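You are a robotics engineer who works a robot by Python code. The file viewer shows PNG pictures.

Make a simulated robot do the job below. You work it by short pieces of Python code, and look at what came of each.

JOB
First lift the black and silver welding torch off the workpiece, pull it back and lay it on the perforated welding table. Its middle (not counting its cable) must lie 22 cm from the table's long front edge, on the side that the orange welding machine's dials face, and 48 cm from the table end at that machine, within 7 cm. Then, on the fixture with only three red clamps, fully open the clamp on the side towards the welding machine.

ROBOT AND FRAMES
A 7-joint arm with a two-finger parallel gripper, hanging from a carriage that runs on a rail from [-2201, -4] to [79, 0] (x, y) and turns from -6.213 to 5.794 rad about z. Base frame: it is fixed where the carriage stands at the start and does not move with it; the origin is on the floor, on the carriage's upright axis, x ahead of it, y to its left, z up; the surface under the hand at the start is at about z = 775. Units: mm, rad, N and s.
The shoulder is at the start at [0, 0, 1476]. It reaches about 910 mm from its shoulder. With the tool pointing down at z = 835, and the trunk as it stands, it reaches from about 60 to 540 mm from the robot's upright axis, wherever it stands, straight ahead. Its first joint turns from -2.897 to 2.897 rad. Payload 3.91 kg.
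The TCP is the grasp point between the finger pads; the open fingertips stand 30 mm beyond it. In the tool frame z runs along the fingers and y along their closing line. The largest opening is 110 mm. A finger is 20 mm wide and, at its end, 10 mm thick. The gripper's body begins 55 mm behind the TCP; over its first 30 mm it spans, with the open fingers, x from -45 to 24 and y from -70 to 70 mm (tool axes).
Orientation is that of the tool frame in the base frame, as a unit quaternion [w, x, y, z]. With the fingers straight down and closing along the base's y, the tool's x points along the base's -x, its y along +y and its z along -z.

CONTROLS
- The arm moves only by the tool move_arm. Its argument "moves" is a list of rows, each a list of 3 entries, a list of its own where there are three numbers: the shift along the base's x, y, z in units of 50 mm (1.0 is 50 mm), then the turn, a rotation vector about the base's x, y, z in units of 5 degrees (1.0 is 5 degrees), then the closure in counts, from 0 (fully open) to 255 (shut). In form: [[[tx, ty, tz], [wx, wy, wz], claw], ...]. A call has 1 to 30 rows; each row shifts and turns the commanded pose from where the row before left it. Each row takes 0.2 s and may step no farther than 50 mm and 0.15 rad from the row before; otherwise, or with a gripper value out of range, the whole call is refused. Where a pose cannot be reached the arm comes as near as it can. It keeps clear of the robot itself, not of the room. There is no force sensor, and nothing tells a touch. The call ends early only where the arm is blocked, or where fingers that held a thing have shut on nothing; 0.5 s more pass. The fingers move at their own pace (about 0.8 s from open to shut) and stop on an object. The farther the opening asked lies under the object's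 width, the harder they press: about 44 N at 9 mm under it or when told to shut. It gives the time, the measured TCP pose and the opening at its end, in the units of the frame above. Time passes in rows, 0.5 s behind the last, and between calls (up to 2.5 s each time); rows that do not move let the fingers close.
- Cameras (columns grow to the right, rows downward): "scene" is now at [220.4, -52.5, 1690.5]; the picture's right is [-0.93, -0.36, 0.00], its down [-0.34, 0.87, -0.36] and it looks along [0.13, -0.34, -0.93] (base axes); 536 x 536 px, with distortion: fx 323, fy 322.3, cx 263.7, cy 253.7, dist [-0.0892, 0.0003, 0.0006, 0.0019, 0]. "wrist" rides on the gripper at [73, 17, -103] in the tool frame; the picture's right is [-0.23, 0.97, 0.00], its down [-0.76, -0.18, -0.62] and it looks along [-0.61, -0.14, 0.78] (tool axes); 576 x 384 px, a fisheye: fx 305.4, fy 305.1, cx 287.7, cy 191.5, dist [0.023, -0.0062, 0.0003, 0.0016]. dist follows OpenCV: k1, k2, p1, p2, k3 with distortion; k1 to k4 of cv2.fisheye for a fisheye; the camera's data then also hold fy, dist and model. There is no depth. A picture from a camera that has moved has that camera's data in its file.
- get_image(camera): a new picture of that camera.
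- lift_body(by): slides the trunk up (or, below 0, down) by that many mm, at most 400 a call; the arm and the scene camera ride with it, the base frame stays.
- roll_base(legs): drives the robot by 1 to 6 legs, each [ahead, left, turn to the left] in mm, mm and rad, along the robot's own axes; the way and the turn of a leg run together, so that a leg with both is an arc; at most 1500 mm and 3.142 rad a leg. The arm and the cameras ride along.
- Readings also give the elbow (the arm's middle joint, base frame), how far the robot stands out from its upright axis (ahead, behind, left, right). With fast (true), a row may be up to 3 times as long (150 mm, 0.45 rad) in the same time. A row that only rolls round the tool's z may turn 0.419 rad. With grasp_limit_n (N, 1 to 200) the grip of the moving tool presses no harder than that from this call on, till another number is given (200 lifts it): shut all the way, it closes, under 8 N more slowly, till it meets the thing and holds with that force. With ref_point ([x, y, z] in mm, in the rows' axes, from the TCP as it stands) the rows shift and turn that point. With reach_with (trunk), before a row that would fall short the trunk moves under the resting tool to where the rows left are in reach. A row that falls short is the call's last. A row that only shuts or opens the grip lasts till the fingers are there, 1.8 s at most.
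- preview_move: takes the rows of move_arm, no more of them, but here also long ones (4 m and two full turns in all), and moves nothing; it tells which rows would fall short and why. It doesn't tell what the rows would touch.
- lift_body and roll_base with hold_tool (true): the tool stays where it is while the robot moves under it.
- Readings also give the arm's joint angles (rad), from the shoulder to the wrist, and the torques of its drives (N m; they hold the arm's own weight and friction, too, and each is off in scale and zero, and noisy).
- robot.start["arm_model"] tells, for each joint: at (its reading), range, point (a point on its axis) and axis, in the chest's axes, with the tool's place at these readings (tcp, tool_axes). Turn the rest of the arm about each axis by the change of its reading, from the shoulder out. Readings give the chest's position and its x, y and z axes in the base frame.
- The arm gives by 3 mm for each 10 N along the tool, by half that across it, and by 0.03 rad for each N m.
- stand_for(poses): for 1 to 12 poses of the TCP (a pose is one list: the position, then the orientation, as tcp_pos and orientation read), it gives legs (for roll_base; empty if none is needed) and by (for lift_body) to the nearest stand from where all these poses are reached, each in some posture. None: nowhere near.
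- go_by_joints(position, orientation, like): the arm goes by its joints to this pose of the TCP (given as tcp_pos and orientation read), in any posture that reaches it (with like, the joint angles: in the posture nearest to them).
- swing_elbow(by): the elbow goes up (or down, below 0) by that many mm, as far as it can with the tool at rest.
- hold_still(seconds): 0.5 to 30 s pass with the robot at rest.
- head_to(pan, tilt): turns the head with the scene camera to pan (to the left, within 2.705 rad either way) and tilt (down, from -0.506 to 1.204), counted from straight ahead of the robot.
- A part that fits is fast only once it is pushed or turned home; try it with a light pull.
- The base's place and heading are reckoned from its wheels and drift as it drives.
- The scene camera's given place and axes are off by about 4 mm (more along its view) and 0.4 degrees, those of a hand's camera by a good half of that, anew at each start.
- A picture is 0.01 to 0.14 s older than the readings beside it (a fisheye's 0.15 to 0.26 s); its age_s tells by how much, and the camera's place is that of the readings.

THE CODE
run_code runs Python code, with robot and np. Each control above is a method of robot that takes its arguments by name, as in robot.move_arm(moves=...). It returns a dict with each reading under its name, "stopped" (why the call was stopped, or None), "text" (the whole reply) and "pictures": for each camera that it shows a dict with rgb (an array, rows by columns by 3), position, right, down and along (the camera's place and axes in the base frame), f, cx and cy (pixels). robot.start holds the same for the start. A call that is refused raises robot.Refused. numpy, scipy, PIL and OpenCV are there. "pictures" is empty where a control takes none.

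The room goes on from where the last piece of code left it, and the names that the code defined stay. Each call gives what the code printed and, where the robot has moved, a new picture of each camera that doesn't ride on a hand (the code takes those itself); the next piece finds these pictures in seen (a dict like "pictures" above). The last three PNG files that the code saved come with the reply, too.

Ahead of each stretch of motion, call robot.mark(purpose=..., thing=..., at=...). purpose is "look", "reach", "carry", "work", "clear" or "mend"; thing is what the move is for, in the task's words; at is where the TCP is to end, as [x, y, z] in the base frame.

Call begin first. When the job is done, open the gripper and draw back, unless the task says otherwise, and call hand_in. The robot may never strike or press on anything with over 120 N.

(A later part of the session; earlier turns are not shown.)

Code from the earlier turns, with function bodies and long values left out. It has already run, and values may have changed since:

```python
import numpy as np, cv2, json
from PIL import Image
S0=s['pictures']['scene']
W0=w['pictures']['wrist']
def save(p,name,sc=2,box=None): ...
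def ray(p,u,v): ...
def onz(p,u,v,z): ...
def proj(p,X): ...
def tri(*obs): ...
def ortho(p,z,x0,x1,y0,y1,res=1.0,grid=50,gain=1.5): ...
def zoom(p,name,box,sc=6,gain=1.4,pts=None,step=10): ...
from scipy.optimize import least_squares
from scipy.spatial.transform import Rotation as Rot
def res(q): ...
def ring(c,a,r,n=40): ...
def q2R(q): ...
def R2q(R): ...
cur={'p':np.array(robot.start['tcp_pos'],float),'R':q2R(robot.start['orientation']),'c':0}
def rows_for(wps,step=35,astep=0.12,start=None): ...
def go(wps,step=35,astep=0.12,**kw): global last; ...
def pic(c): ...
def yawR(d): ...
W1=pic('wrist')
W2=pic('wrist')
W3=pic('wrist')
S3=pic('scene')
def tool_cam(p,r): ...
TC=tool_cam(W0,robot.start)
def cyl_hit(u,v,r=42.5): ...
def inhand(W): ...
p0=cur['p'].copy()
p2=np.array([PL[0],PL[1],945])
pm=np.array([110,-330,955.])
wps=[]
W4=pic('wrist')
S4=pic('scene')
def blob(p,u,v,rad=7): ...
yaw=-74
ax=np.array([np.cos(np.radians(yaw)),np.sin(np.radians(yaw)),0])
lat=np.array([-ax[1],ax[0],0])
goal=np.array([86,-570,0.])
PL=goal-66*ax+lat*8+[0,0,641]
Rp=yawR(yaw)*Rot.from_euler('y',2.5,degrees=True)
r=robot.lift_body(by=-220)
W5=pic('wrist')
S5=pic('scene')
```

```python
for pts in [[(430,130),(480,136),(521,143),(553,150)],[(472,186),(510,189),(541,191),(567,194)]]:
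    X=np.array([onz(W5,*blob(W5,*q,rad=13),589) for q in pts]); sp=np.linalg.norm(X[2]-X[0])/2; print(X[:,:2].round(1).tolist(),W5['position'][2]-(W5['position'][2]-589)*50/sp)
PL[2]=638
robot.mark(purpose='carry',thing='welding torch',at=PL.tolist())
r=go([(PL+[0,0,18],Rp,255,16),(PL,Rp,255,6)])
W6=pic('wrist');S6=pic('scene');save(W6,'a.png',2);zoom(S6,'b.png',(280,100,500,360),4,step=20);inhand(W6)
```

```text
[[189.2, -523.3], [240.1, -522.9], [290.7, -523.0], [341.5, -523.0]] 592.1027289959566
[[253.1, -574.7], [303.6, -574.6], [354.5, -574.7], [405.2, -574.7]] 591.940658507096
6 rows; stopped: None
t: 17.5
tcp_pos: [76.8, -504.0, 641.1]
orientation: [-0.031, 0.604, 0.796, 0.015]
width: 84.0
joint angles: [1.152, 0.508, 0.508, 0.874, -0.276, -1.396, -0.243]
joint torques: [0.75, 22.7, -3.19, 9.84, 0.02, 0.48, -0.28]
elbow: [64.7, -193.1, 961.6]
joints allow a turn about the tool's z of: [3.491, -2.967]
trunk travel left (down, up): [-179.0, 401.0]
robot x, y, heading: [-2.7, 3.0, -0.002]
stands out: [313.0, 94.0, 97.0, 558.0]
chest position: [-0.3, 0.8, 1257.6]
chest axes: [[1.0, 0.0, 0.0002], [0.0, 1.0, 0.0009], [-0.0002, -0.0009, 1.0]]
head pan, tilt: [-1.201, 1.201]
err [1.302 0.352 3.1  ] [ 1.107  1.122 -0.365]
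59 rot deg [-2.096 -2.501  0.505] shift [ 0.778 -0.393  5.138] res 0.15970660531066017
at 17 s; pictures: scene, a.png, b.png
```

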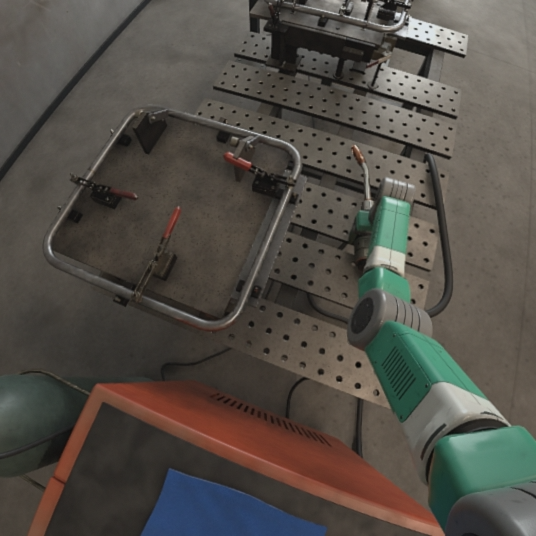

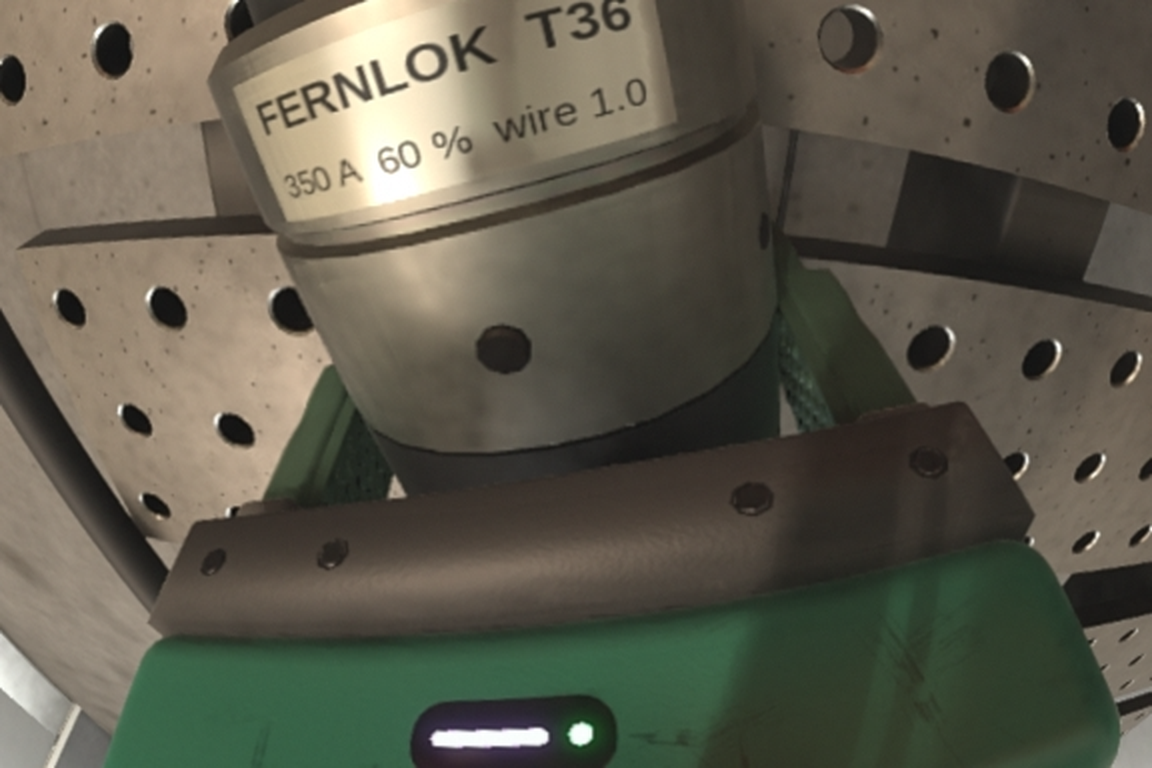

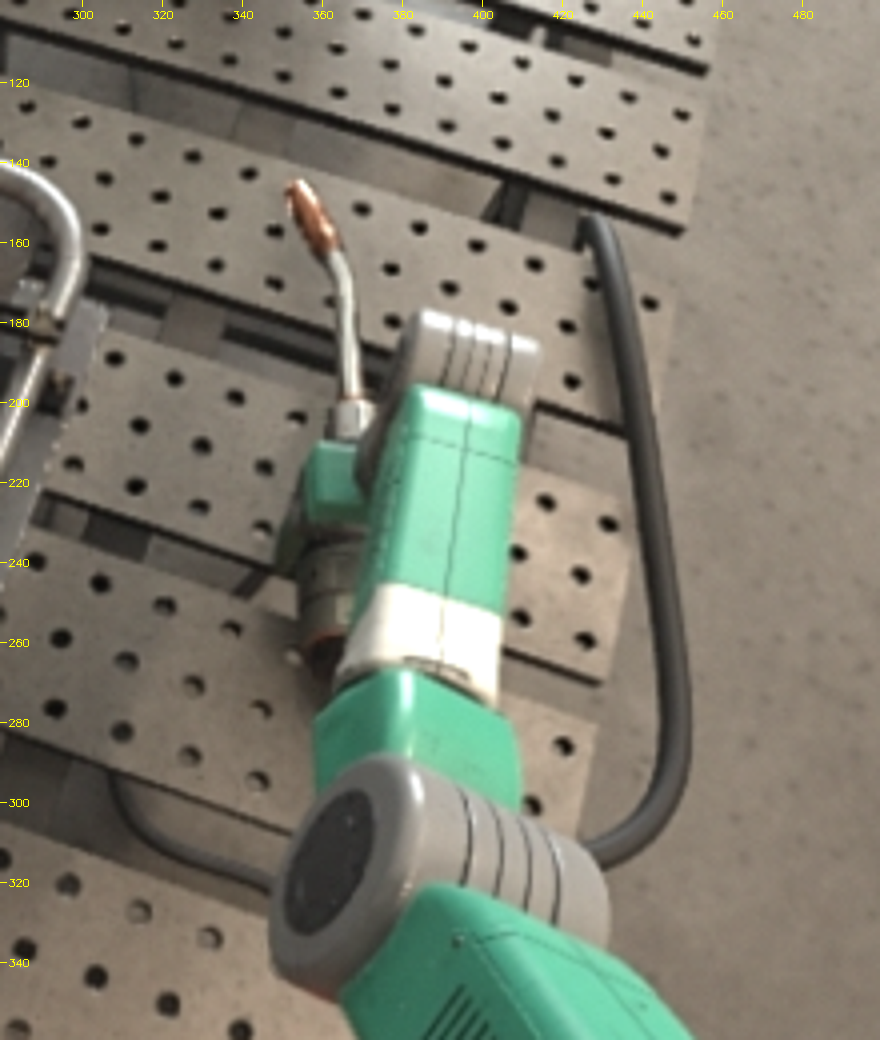

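```python
robot.mark(purpose='clear',thing='welding torch',at=PL.tolist())
r=go([(PL,Rp,0)])
W7=pic('wrist');S7=pic('scene');save(W7,'a.png',2);zoom(S7,'b.png',(280,100,500,360),4,step=20);inhand(W7)
```

```text
1 rows; stopped: None
t: 18.0
tcp_pos: [76.2, -505.2, 640.2]
orientation: [-0.018, 0.6, 0.8, 0.011]
width: 110.0
joint angles: [1.147, 0.492, 0.511, 0.897, -0.257, -1.382, -0.26]
joint torques: [0.62, 15.69, -1.76, 6.47, -0.38, 0.0, -0.02]
elbow: [64.5, -186.5, 959.5]
joints allow a turn about the tool's z of: [3.491, -2.967]
trunk travel left (down, up): [-179.0, 401.0]
robot x, y, heading: [-2.7, 3.0, -0.002]
stands out: [313.0, 94.0, 96.0, 557.0]
chest position: [0.4, 0.6, 1257.8]
chest axes: [[1.0, 0.0001, 0.0005], [-0.0001, 1.0, 0.0001], [-0.0005, -0.0001, 1.0]]
head pan, tilt: [-1.201, 1.201]
err [ 0.702 -0.848  2.2  ] [-0.154  0.194  0.265]
37 rot deg [ 74.433 -37.71  -18.693] shift [ -5.587  15.601 -49.948] res 7.574819467670835
at 18 s; pictures: scene, a.png, b.png
```

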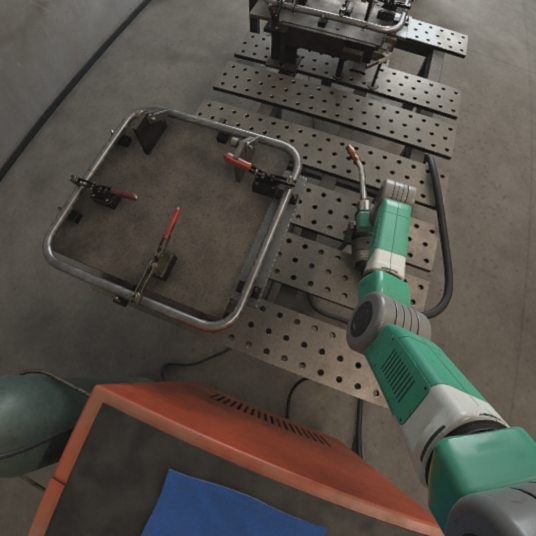

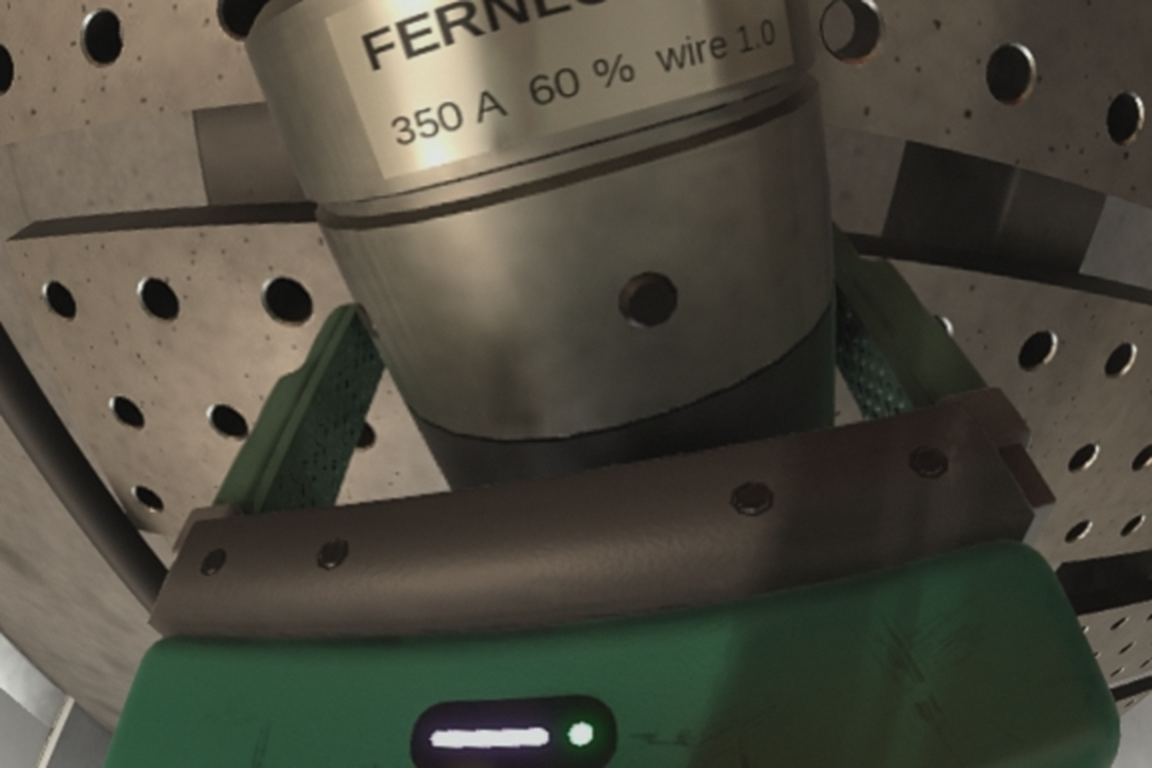

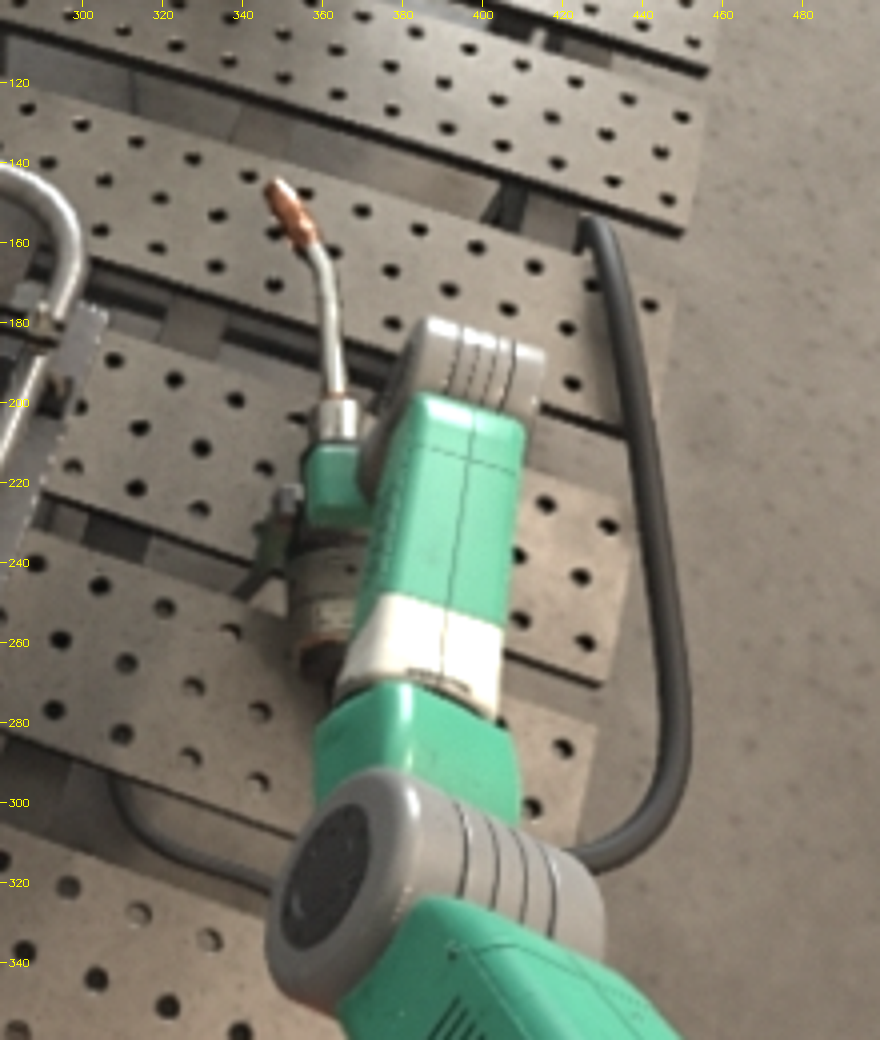

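```python
def inhand(W,x0=np.zeros(6)):
    sift=cv2.SIFT_create(); m=np.zeros((384,576),np.uint8); cv2.fillPoly(m,[np.array([[110,40],[200,0],[370,0],[370,190],[200,225]])],255)
    g=lambda p:cv2.cvtColor(p['rgb'],cv2.COLOR_RGB2GRAY)
    k1,d1=sift.detectAndCompute(g(W2),m);k2,d2=sift.detectAndCompute(g(W),None)
    ms=[a for a,b in cv2.BFMatcher().knnMatch(d1,d2,k=2) if a.distance<.7*b.distance]
    X=[];U=[]
    for a in ms:
        x=cyl_hit(*k1[a.queryIdx].pt)
        if x is not None: X.append(x);U.append(k2[a.trainIdx].pt)
    X=np.array(X);U=np.array(U)
    F=lambda q:(proj(TC,Rot.from_rotvec(np.radians(q[:3])).apply(X)+q[3:])-U).ravel()
    f=least_squares(F,x0,loss='soft_l1',f_scale=10);f=least_squares(F,f.x,loss='cauchy')
    print(len(X),'rot deg',f.x[:3],'shift',f.x[3:],'res',np.median(abs(f.fun))); return f.x
W8=pic('wrist');S8=pic('scene');save(W8,'a.png',2);zoom(S8,'b.png',(280,100,500,360),4,step=20)
inhand(W7,[10,-3,0,2,9,7]);inhand(W8,[10,-3,0,2,9,7])
```

```text
36 rot deg [7.334 1.763 0.277] shift [ 7.071 12.358 11.95 ] res 0.632135916530828
34 rot deg [ 7.46   1.59  -0.193] shift [ 6.852 12.716 11.727] res 0.5444004627831731
at 18 s; pictures: a.png, b.png
```

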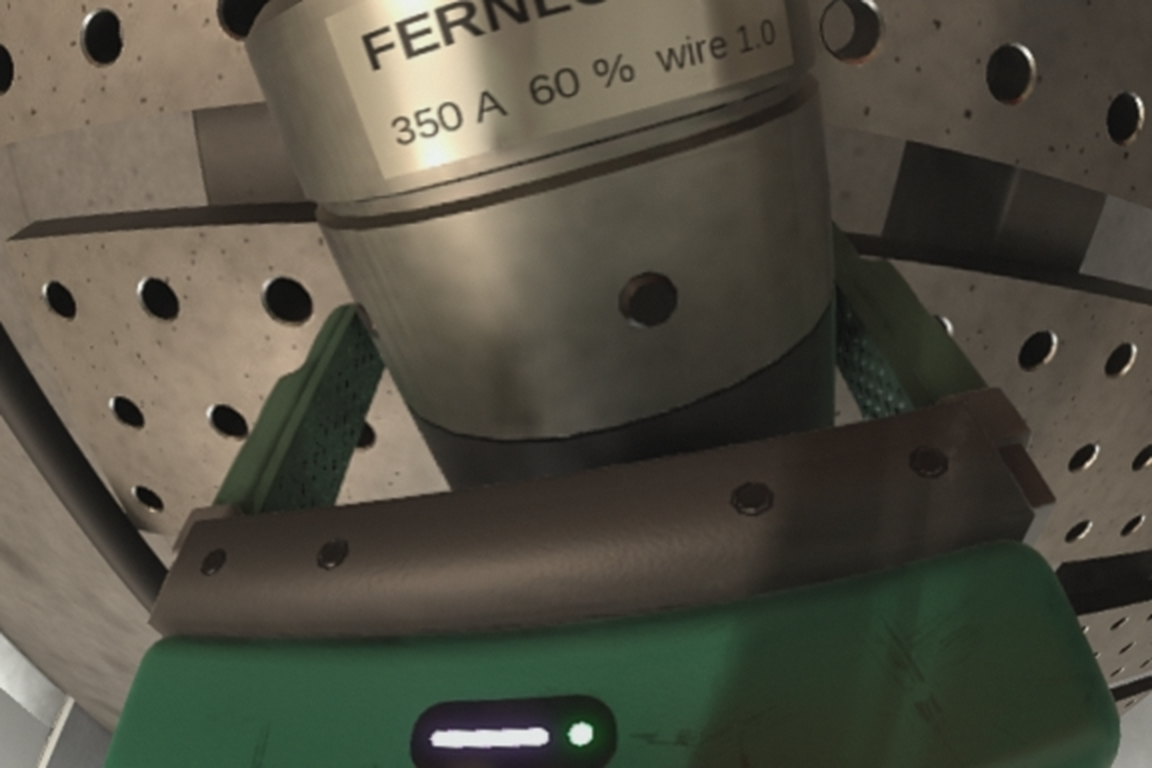

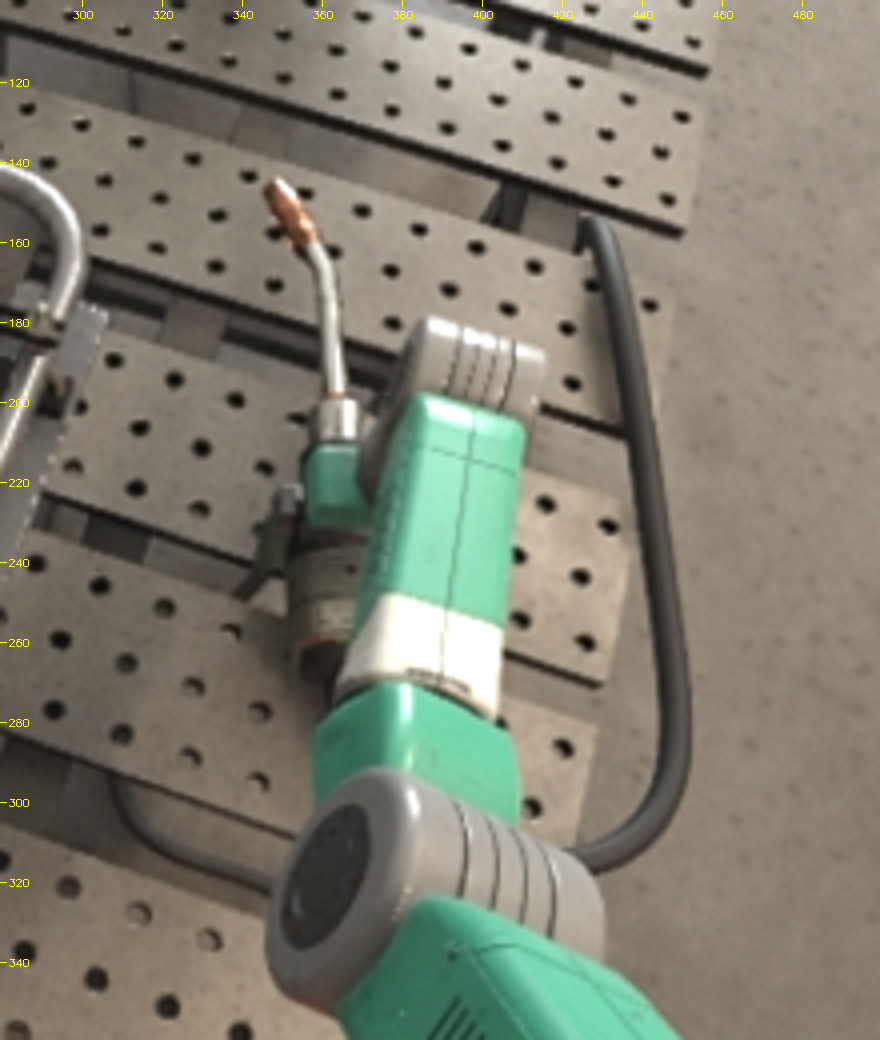

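```python
P2=PL+lat*24+[0,0,3]
robot.mark(purpose='clear',thing='welding torch',at=P2.tolist())
r=go([(P2,Rp,0,5)])
W9=pic('wrist');S9=pic('scene');save(W9,'a.png',2);zoom(S9,'b.png',(280,100,500,360),4,step=20);inhand(W9,[20,-3,0,2,0,7])
```

```text
5 rows; stopped: None
t: 20.3
tcp_pos: [98.6, -498.5, 642.2]
orientation: [-0.017, 0.6, 0.8, 0.012]
width: 109.9
joint angles: [1.094, 0.475, 0.508, 0.932, -0.241, -1.4, -0.216]
joint torques: [-0.31, 15.36, -1.52, 6.48, 0.06, -0.06, -0.05]
elbow: [71.9, -178.2, 954.2]
joints allow a turn about the tool's z of: [3.491, -2.967]
trunk travel left (down, up): [-179.0, 401.0]
robot x, y, heading: [-2.7, 3.0, -0.002]
stands out: [313.0, 95.0, 96.0, 550.0]
chest position: [-0.1, 0.5, 1257.6]
chest axes: [[1.0, 0.0, 0.0], [0.0, 1.0, 0.0], [0.0, 0.0, 1.0]]
head pan, tilt: [-1.201, 1.201]
err [ 0.032 -0.764  1.2  ] [-0.131  0.034  0.262]
6 rot deg [  6.756  90.572 -37.979] shift [108.529   4.429 -31.61 ] res 0.030618333341806192
at 20 s; pictures: scene, a.png, b.png
```

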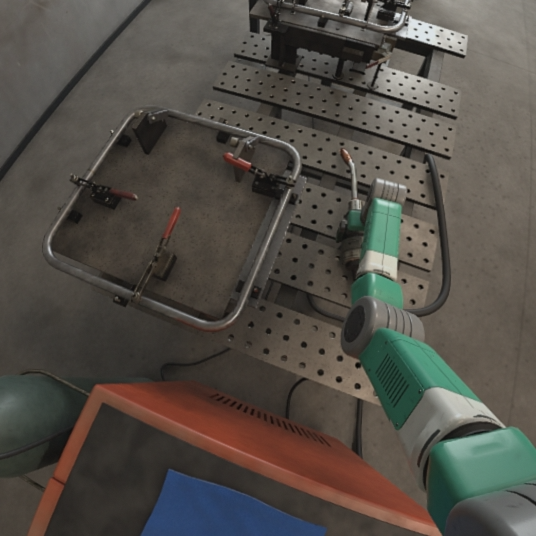

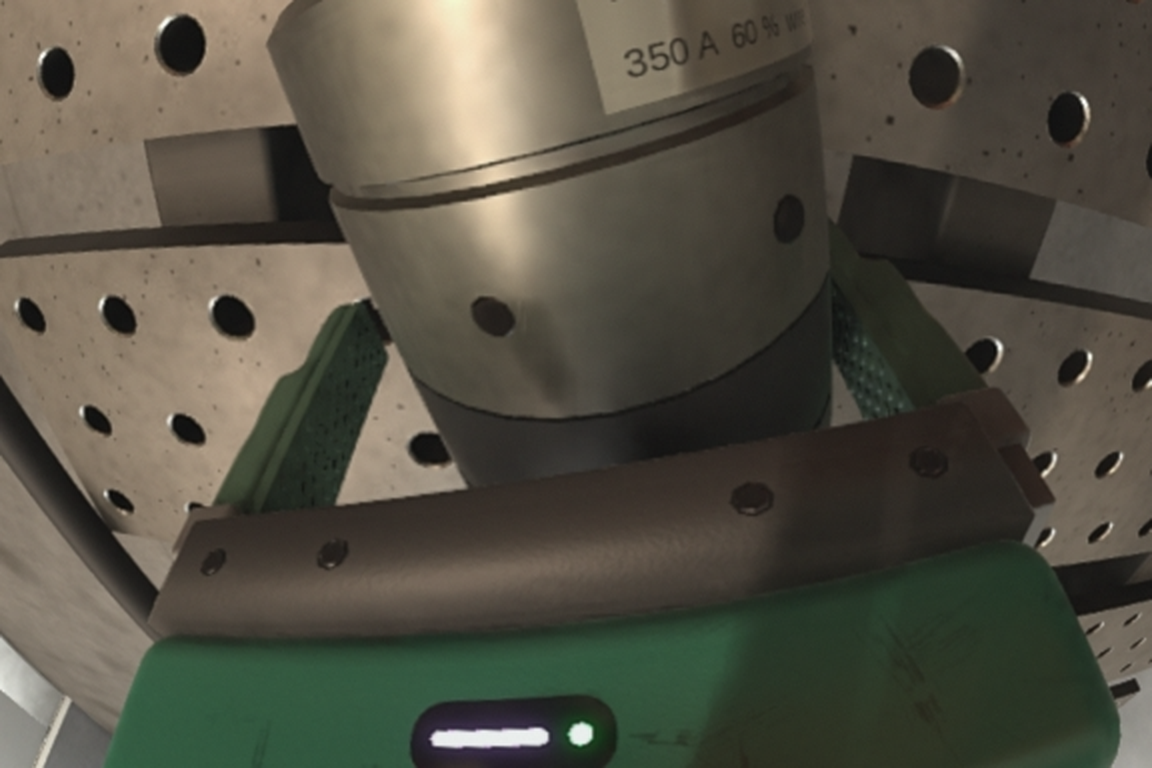

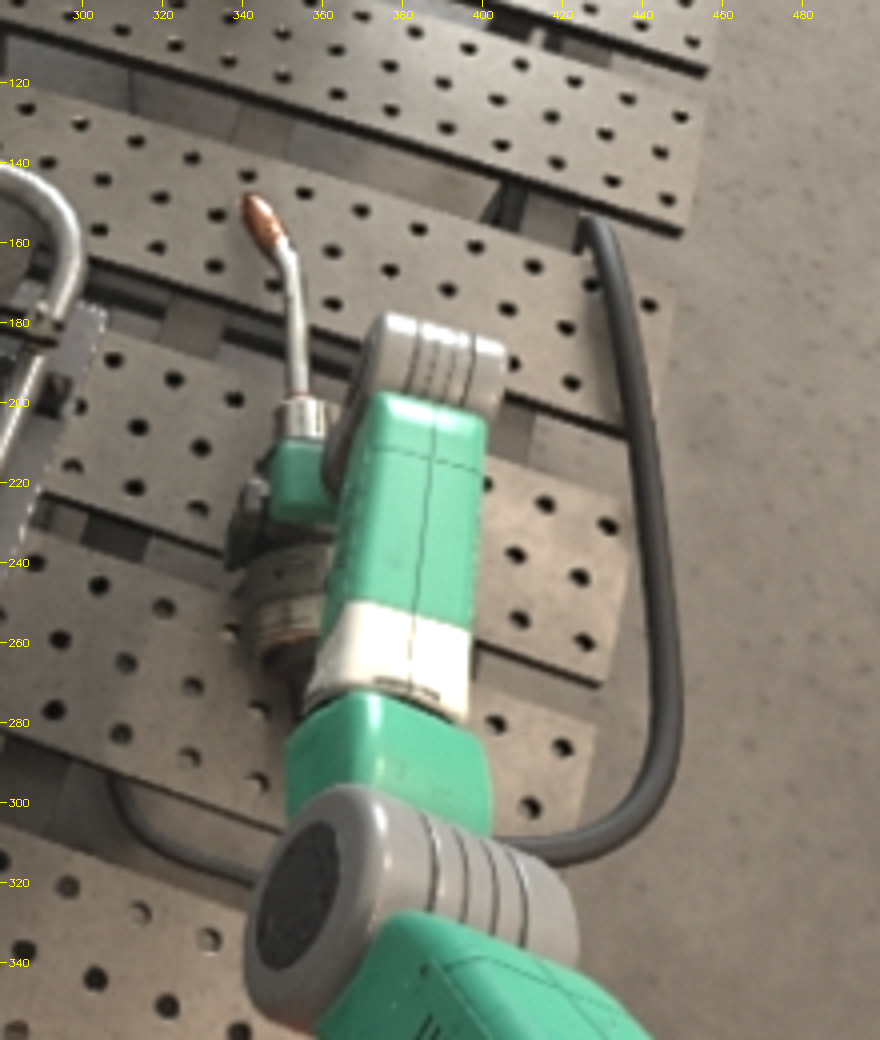

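```python
zoom(S9,'a.png',(320,135,380,215),12,step=5);zoom(S6,'b.png',(330,135,390,215),12,step=5)
W9b=pic('wrist');zoom(W9b,'c.png',(120,0,450,260),3,step=20)
# nozzle tip in the tool frame, from the carried views
def tc(p,pos,q): return tool_cam(p,{'tcp_pos':pos,'orientation':q})
obs=[(tc(S3,[355.9,-309.6,951.8],[0.004,0.189,0.982,0.001]),150.5,180.3),(tc(S4,[47.3,-517.1,944.1],[0.004,0.423,0.906,0.006]),329.7,123),(tc(S5,[77,-505.1,702.3],[-0.024,0.603,0.797,0.013]),360.7,125),(tc(S6,[76.8,-504,641.1],[-0.031,0.604,0.796,0.015]),352.5,144.7),(tc(S0,[400.3,-270.3,838.2],[-0.078,0.165,0.983,0.013]),147.5,224.3)]
print(tri(*obs))
for o in obs: print(onz(*o,0),onz(*o,15))
```

```text
(array([-313.1,   44.3,  -45.1]), [2.1, 10.9, 9.3, 6.8, 12.6])
[-346.114   32.928    0.   ] [-357.522   29.718   15.   ]
[-364.059   15.914    0.   ] [-376.373    7.284   15.   ]
[-374.969   25.224    0.   ] [-391.286   20.612   15.   ]
[-349.887   37.155    0.   ] [-364.848   33.202   15.   ]
[-336.046   39.782    0.   ] [-349.272   37.781   15.   ]
at 20 s; pictures: a.png, b.png, c.png
```

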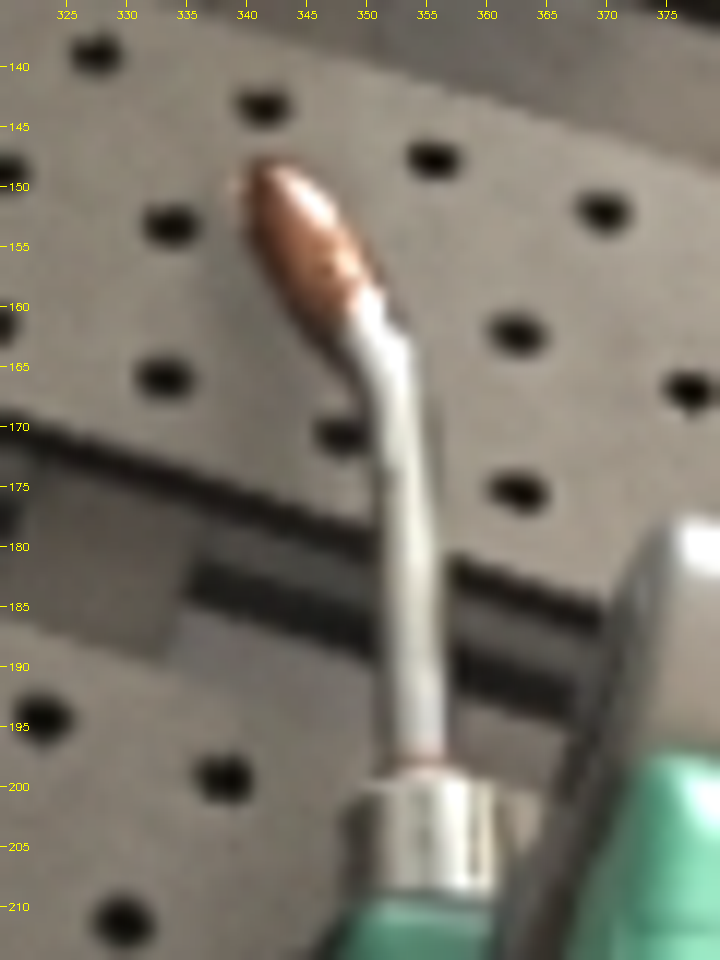

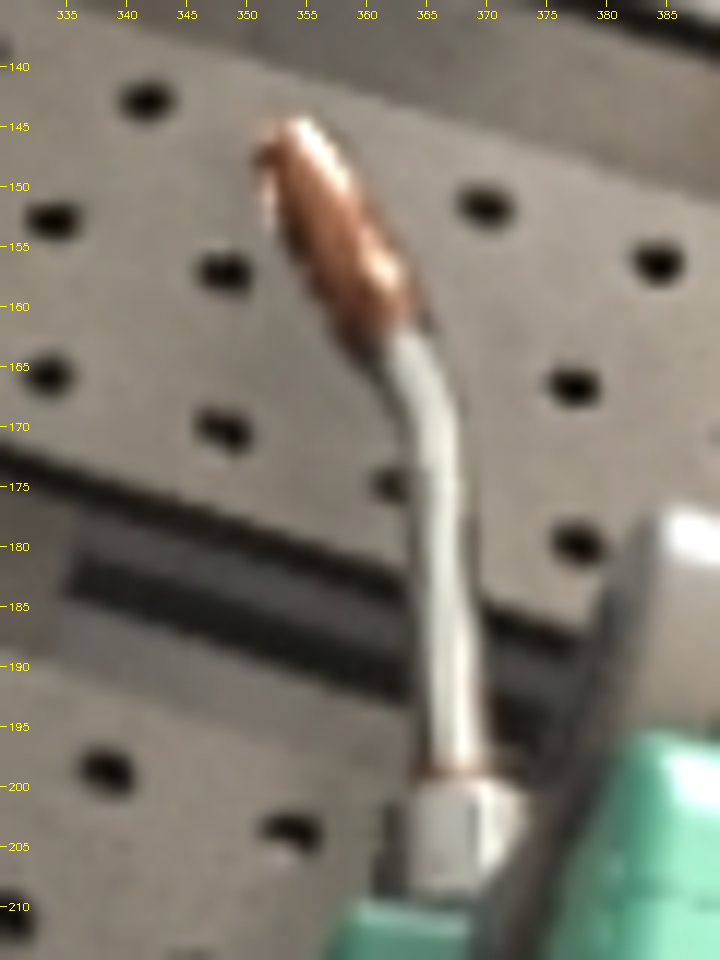

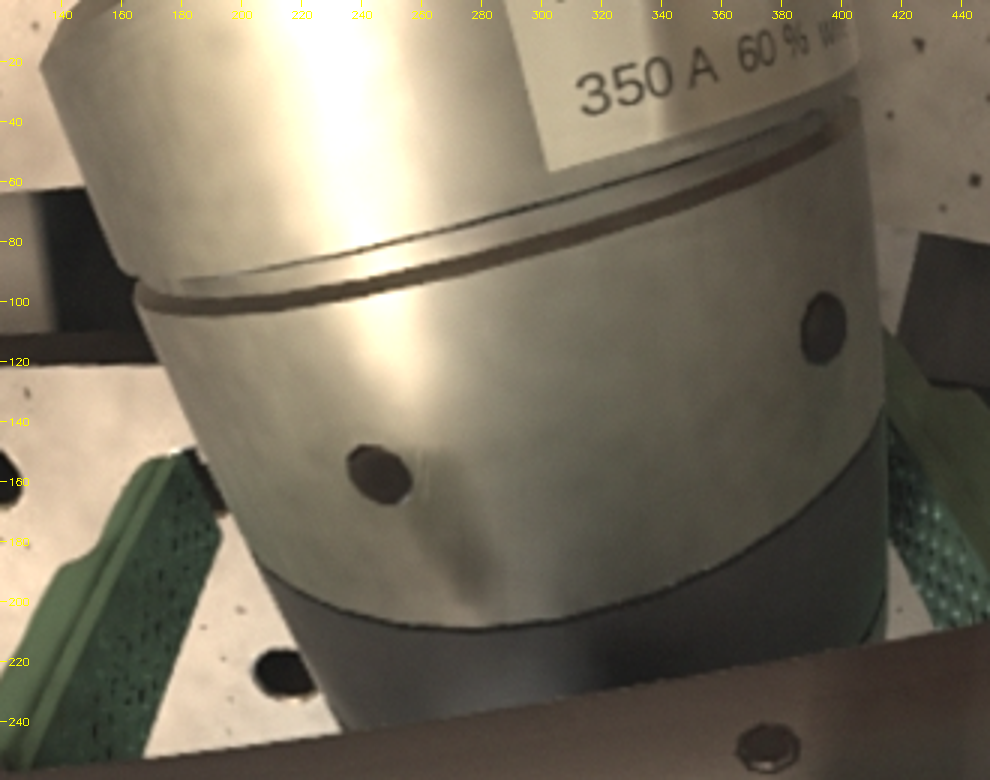

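```python
def fit_torch(p,sil,seam,c0,a0,r=42.3,extra=()):
    def un(q):
        a=np.array(a0,float)+q[3:6]; return q[:3],a/np.linalg.norm(a)
    def F(q):
        c,a=un(q);R=[(q[3:6]@a0)*100]
        for uv in sil:
            o,d=ray(p,*uv);n=np.cross(d,a);n/=np.linalg.norm(n);R.append(abs((o-c)@n)-r)
        for uv in seam:
            o,d=ray(p,*uv);X=o+d*((c-o)@a)/(d@a);R.append(np.linalg.norm(X-c)-r)
        for pp,u,v in extra:
            o,d=ray(pp,u,v);n=np.cross(d,a);n/=np.linalg.norm(n);R.append(0.1*(o-c)@n)
        return R
    f=least_squares(F,list(c0)+[0,0,0]);print('res',np.round(f.fun,1));return un(f.x)
sil9=[(165,103),(185,146),(205,186),(222,221),(408,50),(412,90),(414.5,133),(415.5,180)]
seam9=[(207,189),(230,203),(273,209.5),(320,205),(360,189),(390,167),(411,141)]
c,a=fit_torch(TC,sil9,seam9,[12,12,10],[-1,0,0]);print('tool frame',c,a)
c9,a9=fit_torch(W9b,sil9,seam9,[105,-480,632],ax);print('base',c9,a9,np.degrees(np.arctan2(a9[1],a9[0])))
sil2=[(133,142),(160,190),(184,226),(386,80),(389,140)]
seam2=[(190,230),(210,240),(330,226),(360,210),(385,185)]
print('at first grasp',fit_torch(TC,sil2,seam2,[12,0,0],[-1,0,0]))
print('neck base',onz(S9,355,198,632),'tip',onz(S9,341.5,149.3,600),onz(S9,341.5,149.3,615))
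```

```text
res [-0.  -0.3 -0.2 -0.1  0.5 -0.   0.1  0.2  0.3 -0.  -0.3  0.   0.8  0.1
 -0.9 -0.4]
tool frame [17.675  9.573  3.568] [-1.     0.028 -0.001]
res [ 0.  -0.3 -0.2 -0.1  0.5 -0.   0.1  0.2  0.3 -0.  -0.3  0.   0.8  0.1
 -0.9 -0.4]
base [ 102.722 -479.623  638.596] [ 0.305 -0.951 -0.041] -72.20917782969018
res [-0.   0.3  0.4 -0.1 -0.3 -0.5 -0.2 -0.4 -0.5  0.4  1. ]
at first grasp (array([13.769, -1.619, -4.482]), array([-1.   , -0.003,  0.026]))
neck base [ 147.074 -624.375  632.   ] tip [ 235.595 -814.726  600.   ] [ 235.333 -801.591  615.   ]
at 20 s; pictures: none, as the robot has not moved
```

```python
Rp2=yawR(-72.5)*Rot.from_euler('y',1.5,degrees=True)
Ga=P2+lat*11.5+[0,0,-7]; Gb=Ga+[-48,-16,0]
robot.mark(purpose='mend',thing='welding torch',at=Gb.tolist())
r=go([(Ga,Rp2,255),(Ga,Rp2,255),(Ga+[-3,-1,18],Rp2,255,9),(Gb+[3,1,18],Rp2,255,16),(Gb+[0,0,-1],Rp2,255,7),(Gb+[0,0,-1],Rp2,255)])
W10=pic('wrist');S10=pic('scene');save(W10,'a.png',2);zoom(S10,'b.png',(280,100,500,360),4,step=20)
```

```text
12 rows; stopped: None
t: 22.7
tcp_pos: [62.6, -509.5, 636.6]
orientation: [-0.011, 0.592, 0.806, 0.008]
width: 84.2
joint angles: [1.178, 0.494, 0.515, 0.883, -0.251, -1.353, -0.312]
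joint torques: [1.19, 22.4, -2.48, 9.02, -0.62, 0.33, -0.13]
elbow: [59.0, -192.3, 959.2]
joints allow a turn about the tool's z of: [3.491, -2.793]
trunk travel left (down, up): [-179.0, 401.0]
robot x, y, heading: [-2.7, 3.0, -0.002]
stands out: [313.0, 94.0, 96.0, 559.0]
chest position: [0.5, 1.1, 1256.9]
chest axes: [[1.0, 0.0, 0.0003], [0.0, 1.0, 0.001], [-0.0003, -0.001, 1.0]]
head pan, tilt: [-1.201, 1.201]
err [0.977 1.067 3.6  ] [ 0.054  0.025 -0.094]
at 23 s; pictures: scene, a.png, b.png
```

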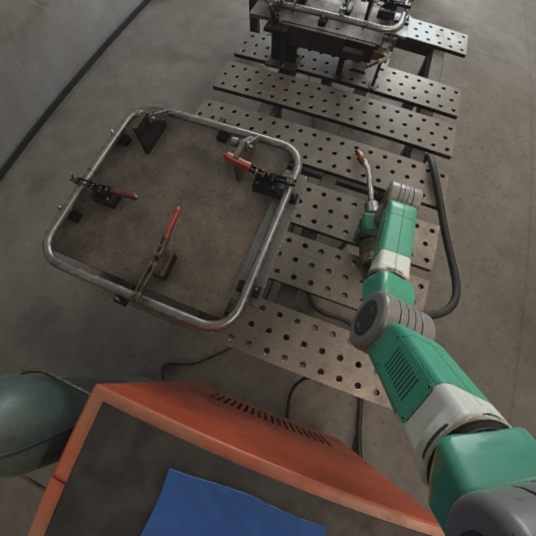

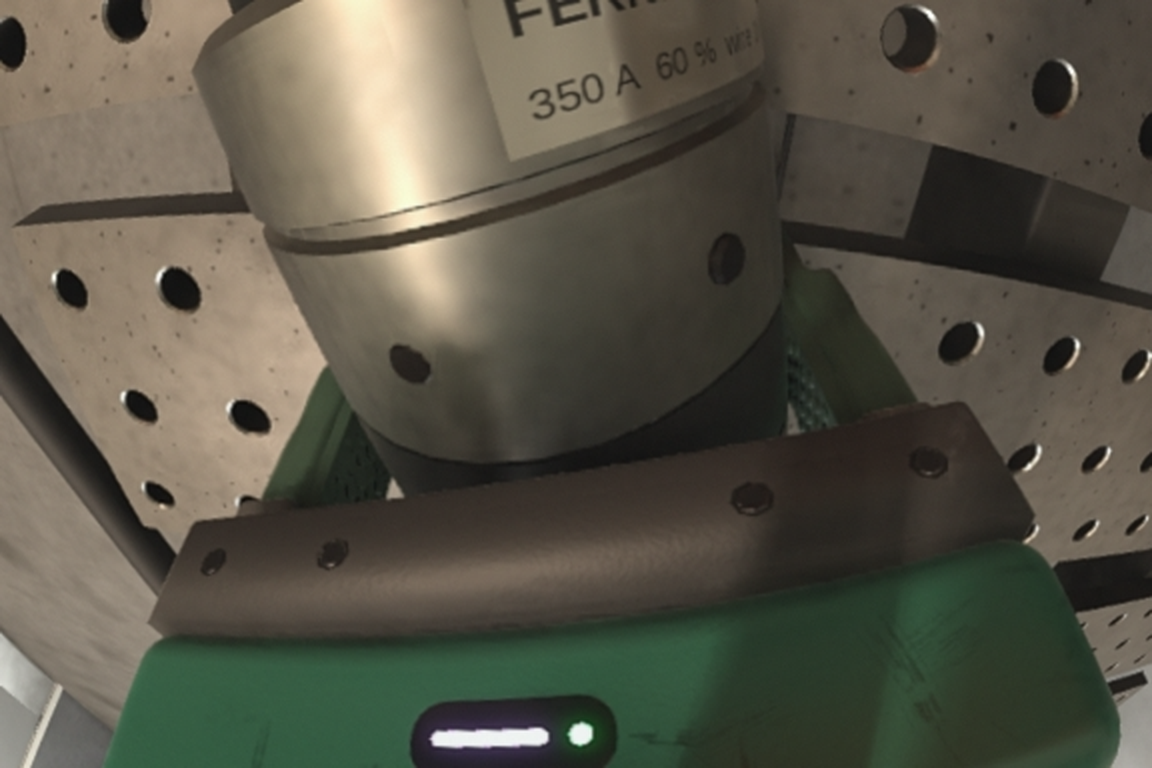

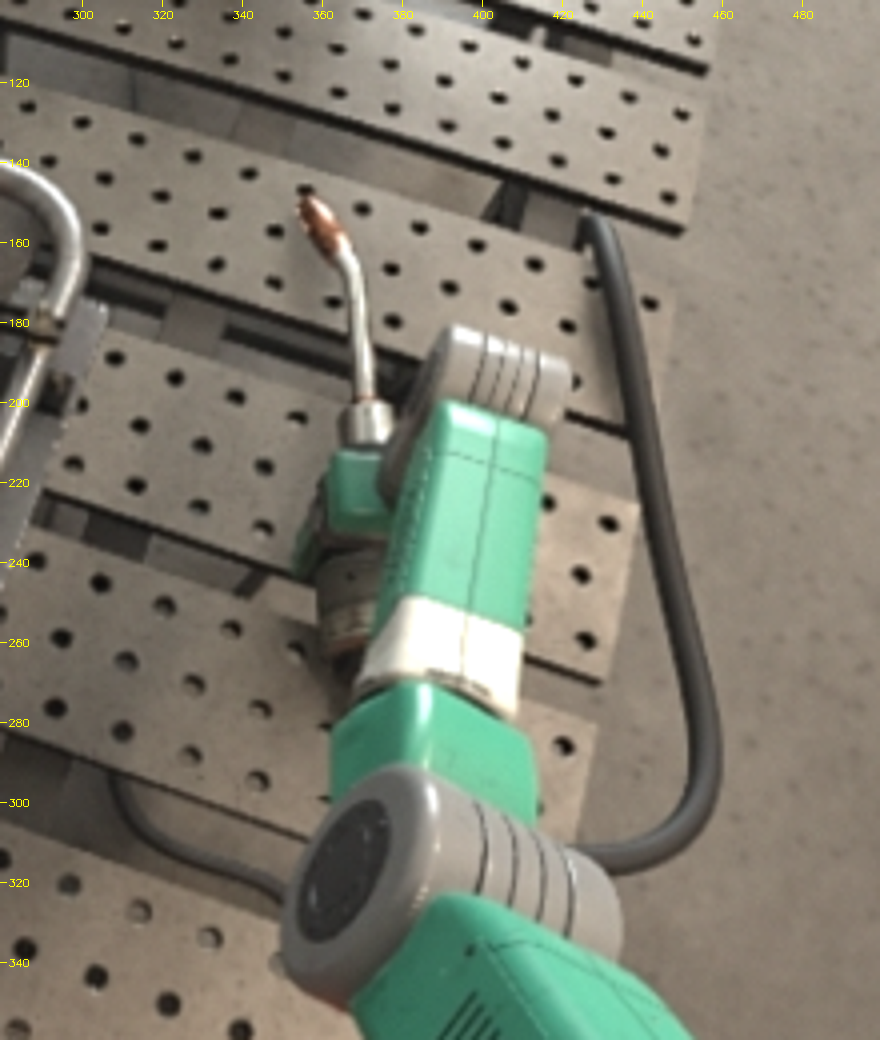

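```python
robot.mark(purpose='clear',thing='welding torch',at=cur['p'].tolist())
r=go([(cur['p'],Rp2,0),(cur['p'],Rp2,0)])
W11=pic('wrist');S11=pic('scene');save(W11,'a.png',2);zoom(S11,'b.png',(280,100,500,360),4,step=20)
```

```text
2 rows; stopped: None
t: 23.5
tcp_pos: [62.1, -510.7, 634.2]
orientation: [-0.01, 0.592, 0.806, 0.007]
width: 110.0
joint angles: [1.182, 0.497, 0.515, 0.871, -0.253, -1.344, -0.312]
joint torques: [0.43, 16.28, -1.84, 5.94, -0.03, -0.11, -0.02]
elbow: [58.9, -191.9, 960.6]
joints allow a turn about the tool's z of: [3.491, -2.793]
trunk travel left (down, up): [-179.0, 401.0]
robot x, y, heading: [-2.7, 3.0, -0.002]
stands out: [313.0, 94.0, 95.0, 561.0]
chest position: [0.2, -0.4, 1256.1]
chest axes: [[1.0, 0.0, 0.0], [0.0, 1.0, -0.0001], [0.0, 0.0001, 1.0]]
head pan, tilt: [-1.201, 1.201]
err [ 0.477 -0.133  1.2  ] [-0.107 -0.    -0.094]
at 24 s; pictures: scene, a.png, b.png
```

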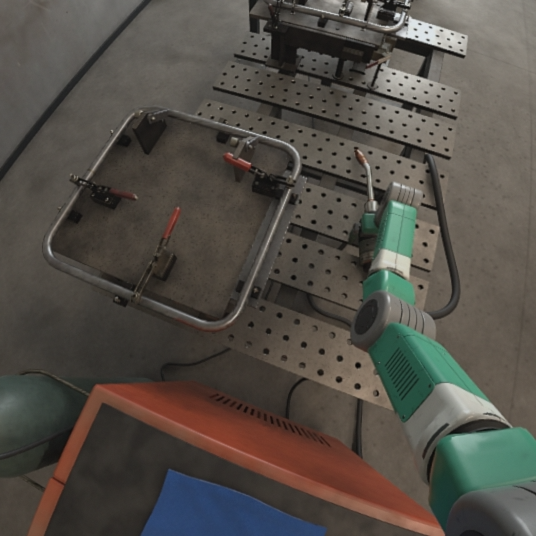

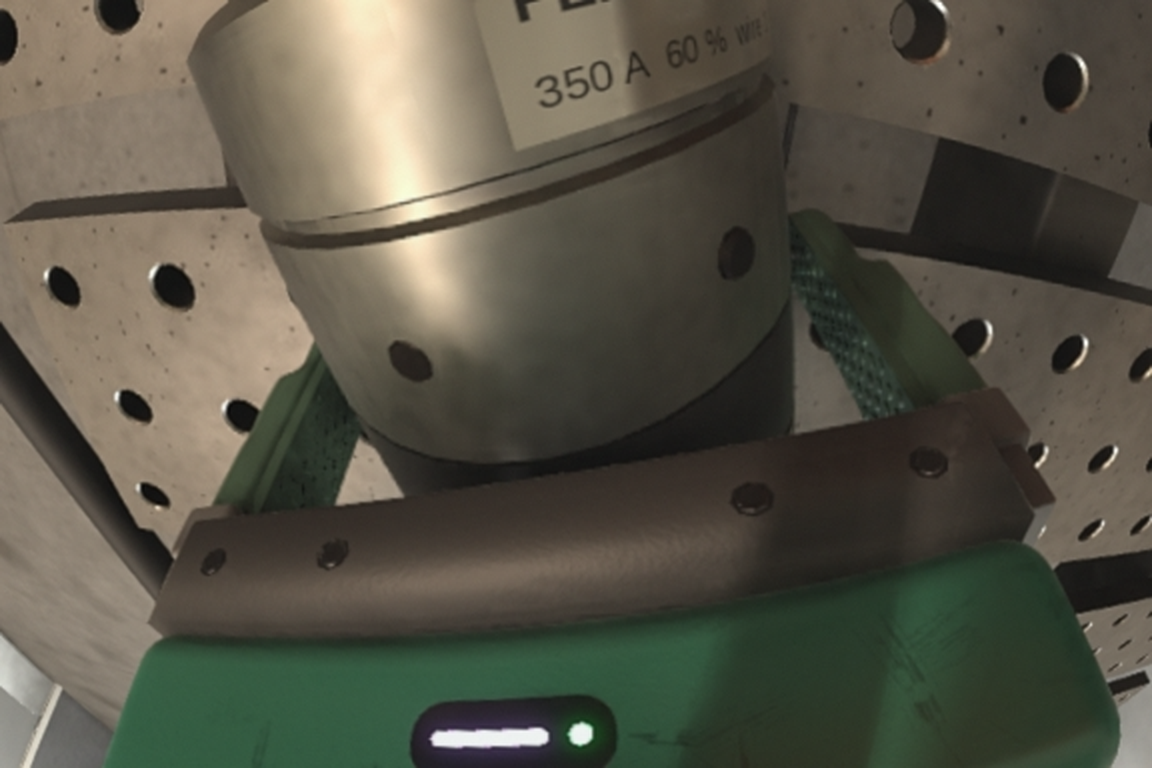

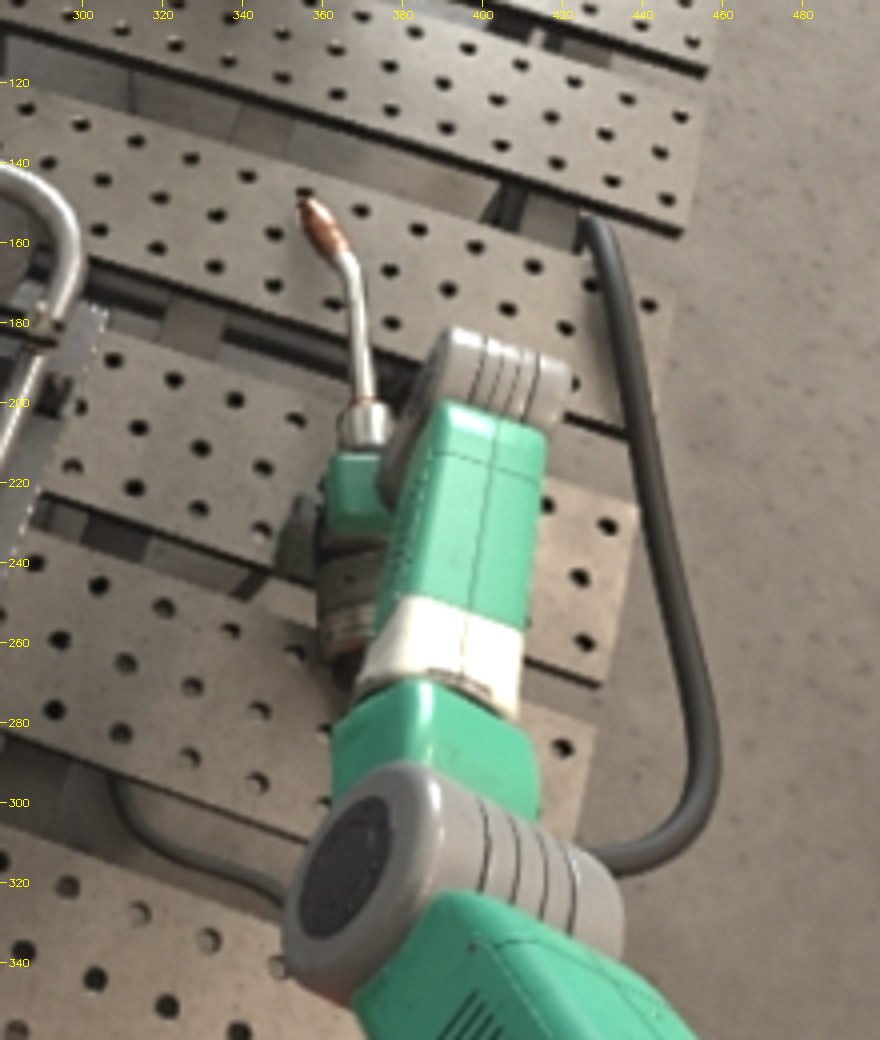

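```python
Sav=dict(S11); Sav['rgb']=np.mean([pic('scene')['rgb'] for _ in range(8)],0).astype(np.uint8)
zoom(Sav,'a.png',(115,195,200,315),9,gain=2.2,step=5)
print('spindle top',tri((W1,540,142),(W3,557.5,135)))
print('block corner',tri((W1,386,150),(W3,425.5,134.5),(W0,358.5,130.5)))
print('block corner2',tri((W1,439,123),(W3,470.5,109.5),(W2,486.5,178.5)))
print('arm pivot',tri((W2,515,247),(W3,489,150.5)))
print('rivet1',tri((W0,386,156),(W3,468,161.5)),'rivet2',tri((W0,374,161),(W3,456,171.5)))
print('pin',tri((W0,373,165.5),(W3,459,180),(W1,418.5,195.5)))
def side(p,x,y0=-340,y1=-70,z0=740,z1=870,res=.25,gain=2):
    ys=np.arange(y0,y1,res); zs=np.arange(z1,z0,-res); YY,ZZ=np.meshgrid(ys,zs)
    uv=proj(p,np.stack([x(YY.ravel()),YY.ravel(),ZZ.ravel()],1)).astype(np.float32)
    im=cv2.remap(p['rgb'],uv[:,0].reshape(YY.shape),uv[:,1].reshape(YY.shape),cv2.INTER_CUBIC); im=np.clip(im*float(gain),0,255).astype(np.uint8)
    for y in range(y0,y1,10): c=int((y-y0)/res); cv2.line(im,(c,0),(c,6),(255,255,0)); cv2.putText(im,str(y),(c-16,18),0,.33,(255,255,0))
    for z in range(z0,z1,10): c=int((z1-z)/res); cv2.line(im,(0,c),(6,c),(255,255,0)); cv2.putText(im,str(z),(8,c+4),0,.33,(255,255,0))
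    return im
xf=lambda y:514-0.05*(y+190)
Image.fromarray(np.vstack([side(W0,xf),side(W3,xf)])).save('b.png')
zoom(W0,'c.png',(295,115,425,200),9,gain=2.0,step=5)
```

```text
spindle top (array([ 519.7, -106.2,  850.3]), [0.8, 0.8])
block corner (array([ 497.5, -225.8,  775.2]), [0.3, 0.2, 0.4])
block corner2 (array([ 499.8, -165.7,  772.6]), [0.8, 0.6, 0.5])
arm pivot (array([ 506.4, -180.5,  834.7]), [0.5, 0.5])
rivet1 (array([ 510.7, -202.6,  829.6]), [1.4, 1.4]) rivet2 (array([ 514.9, -218.3,  829.8]), [0.9, 0.9])
pin (array([ 510.4, -222.3,  846. ]), [0.4, 0.3, 0.4])
at 24 s; pictures: a.png, b.png, c.png
```

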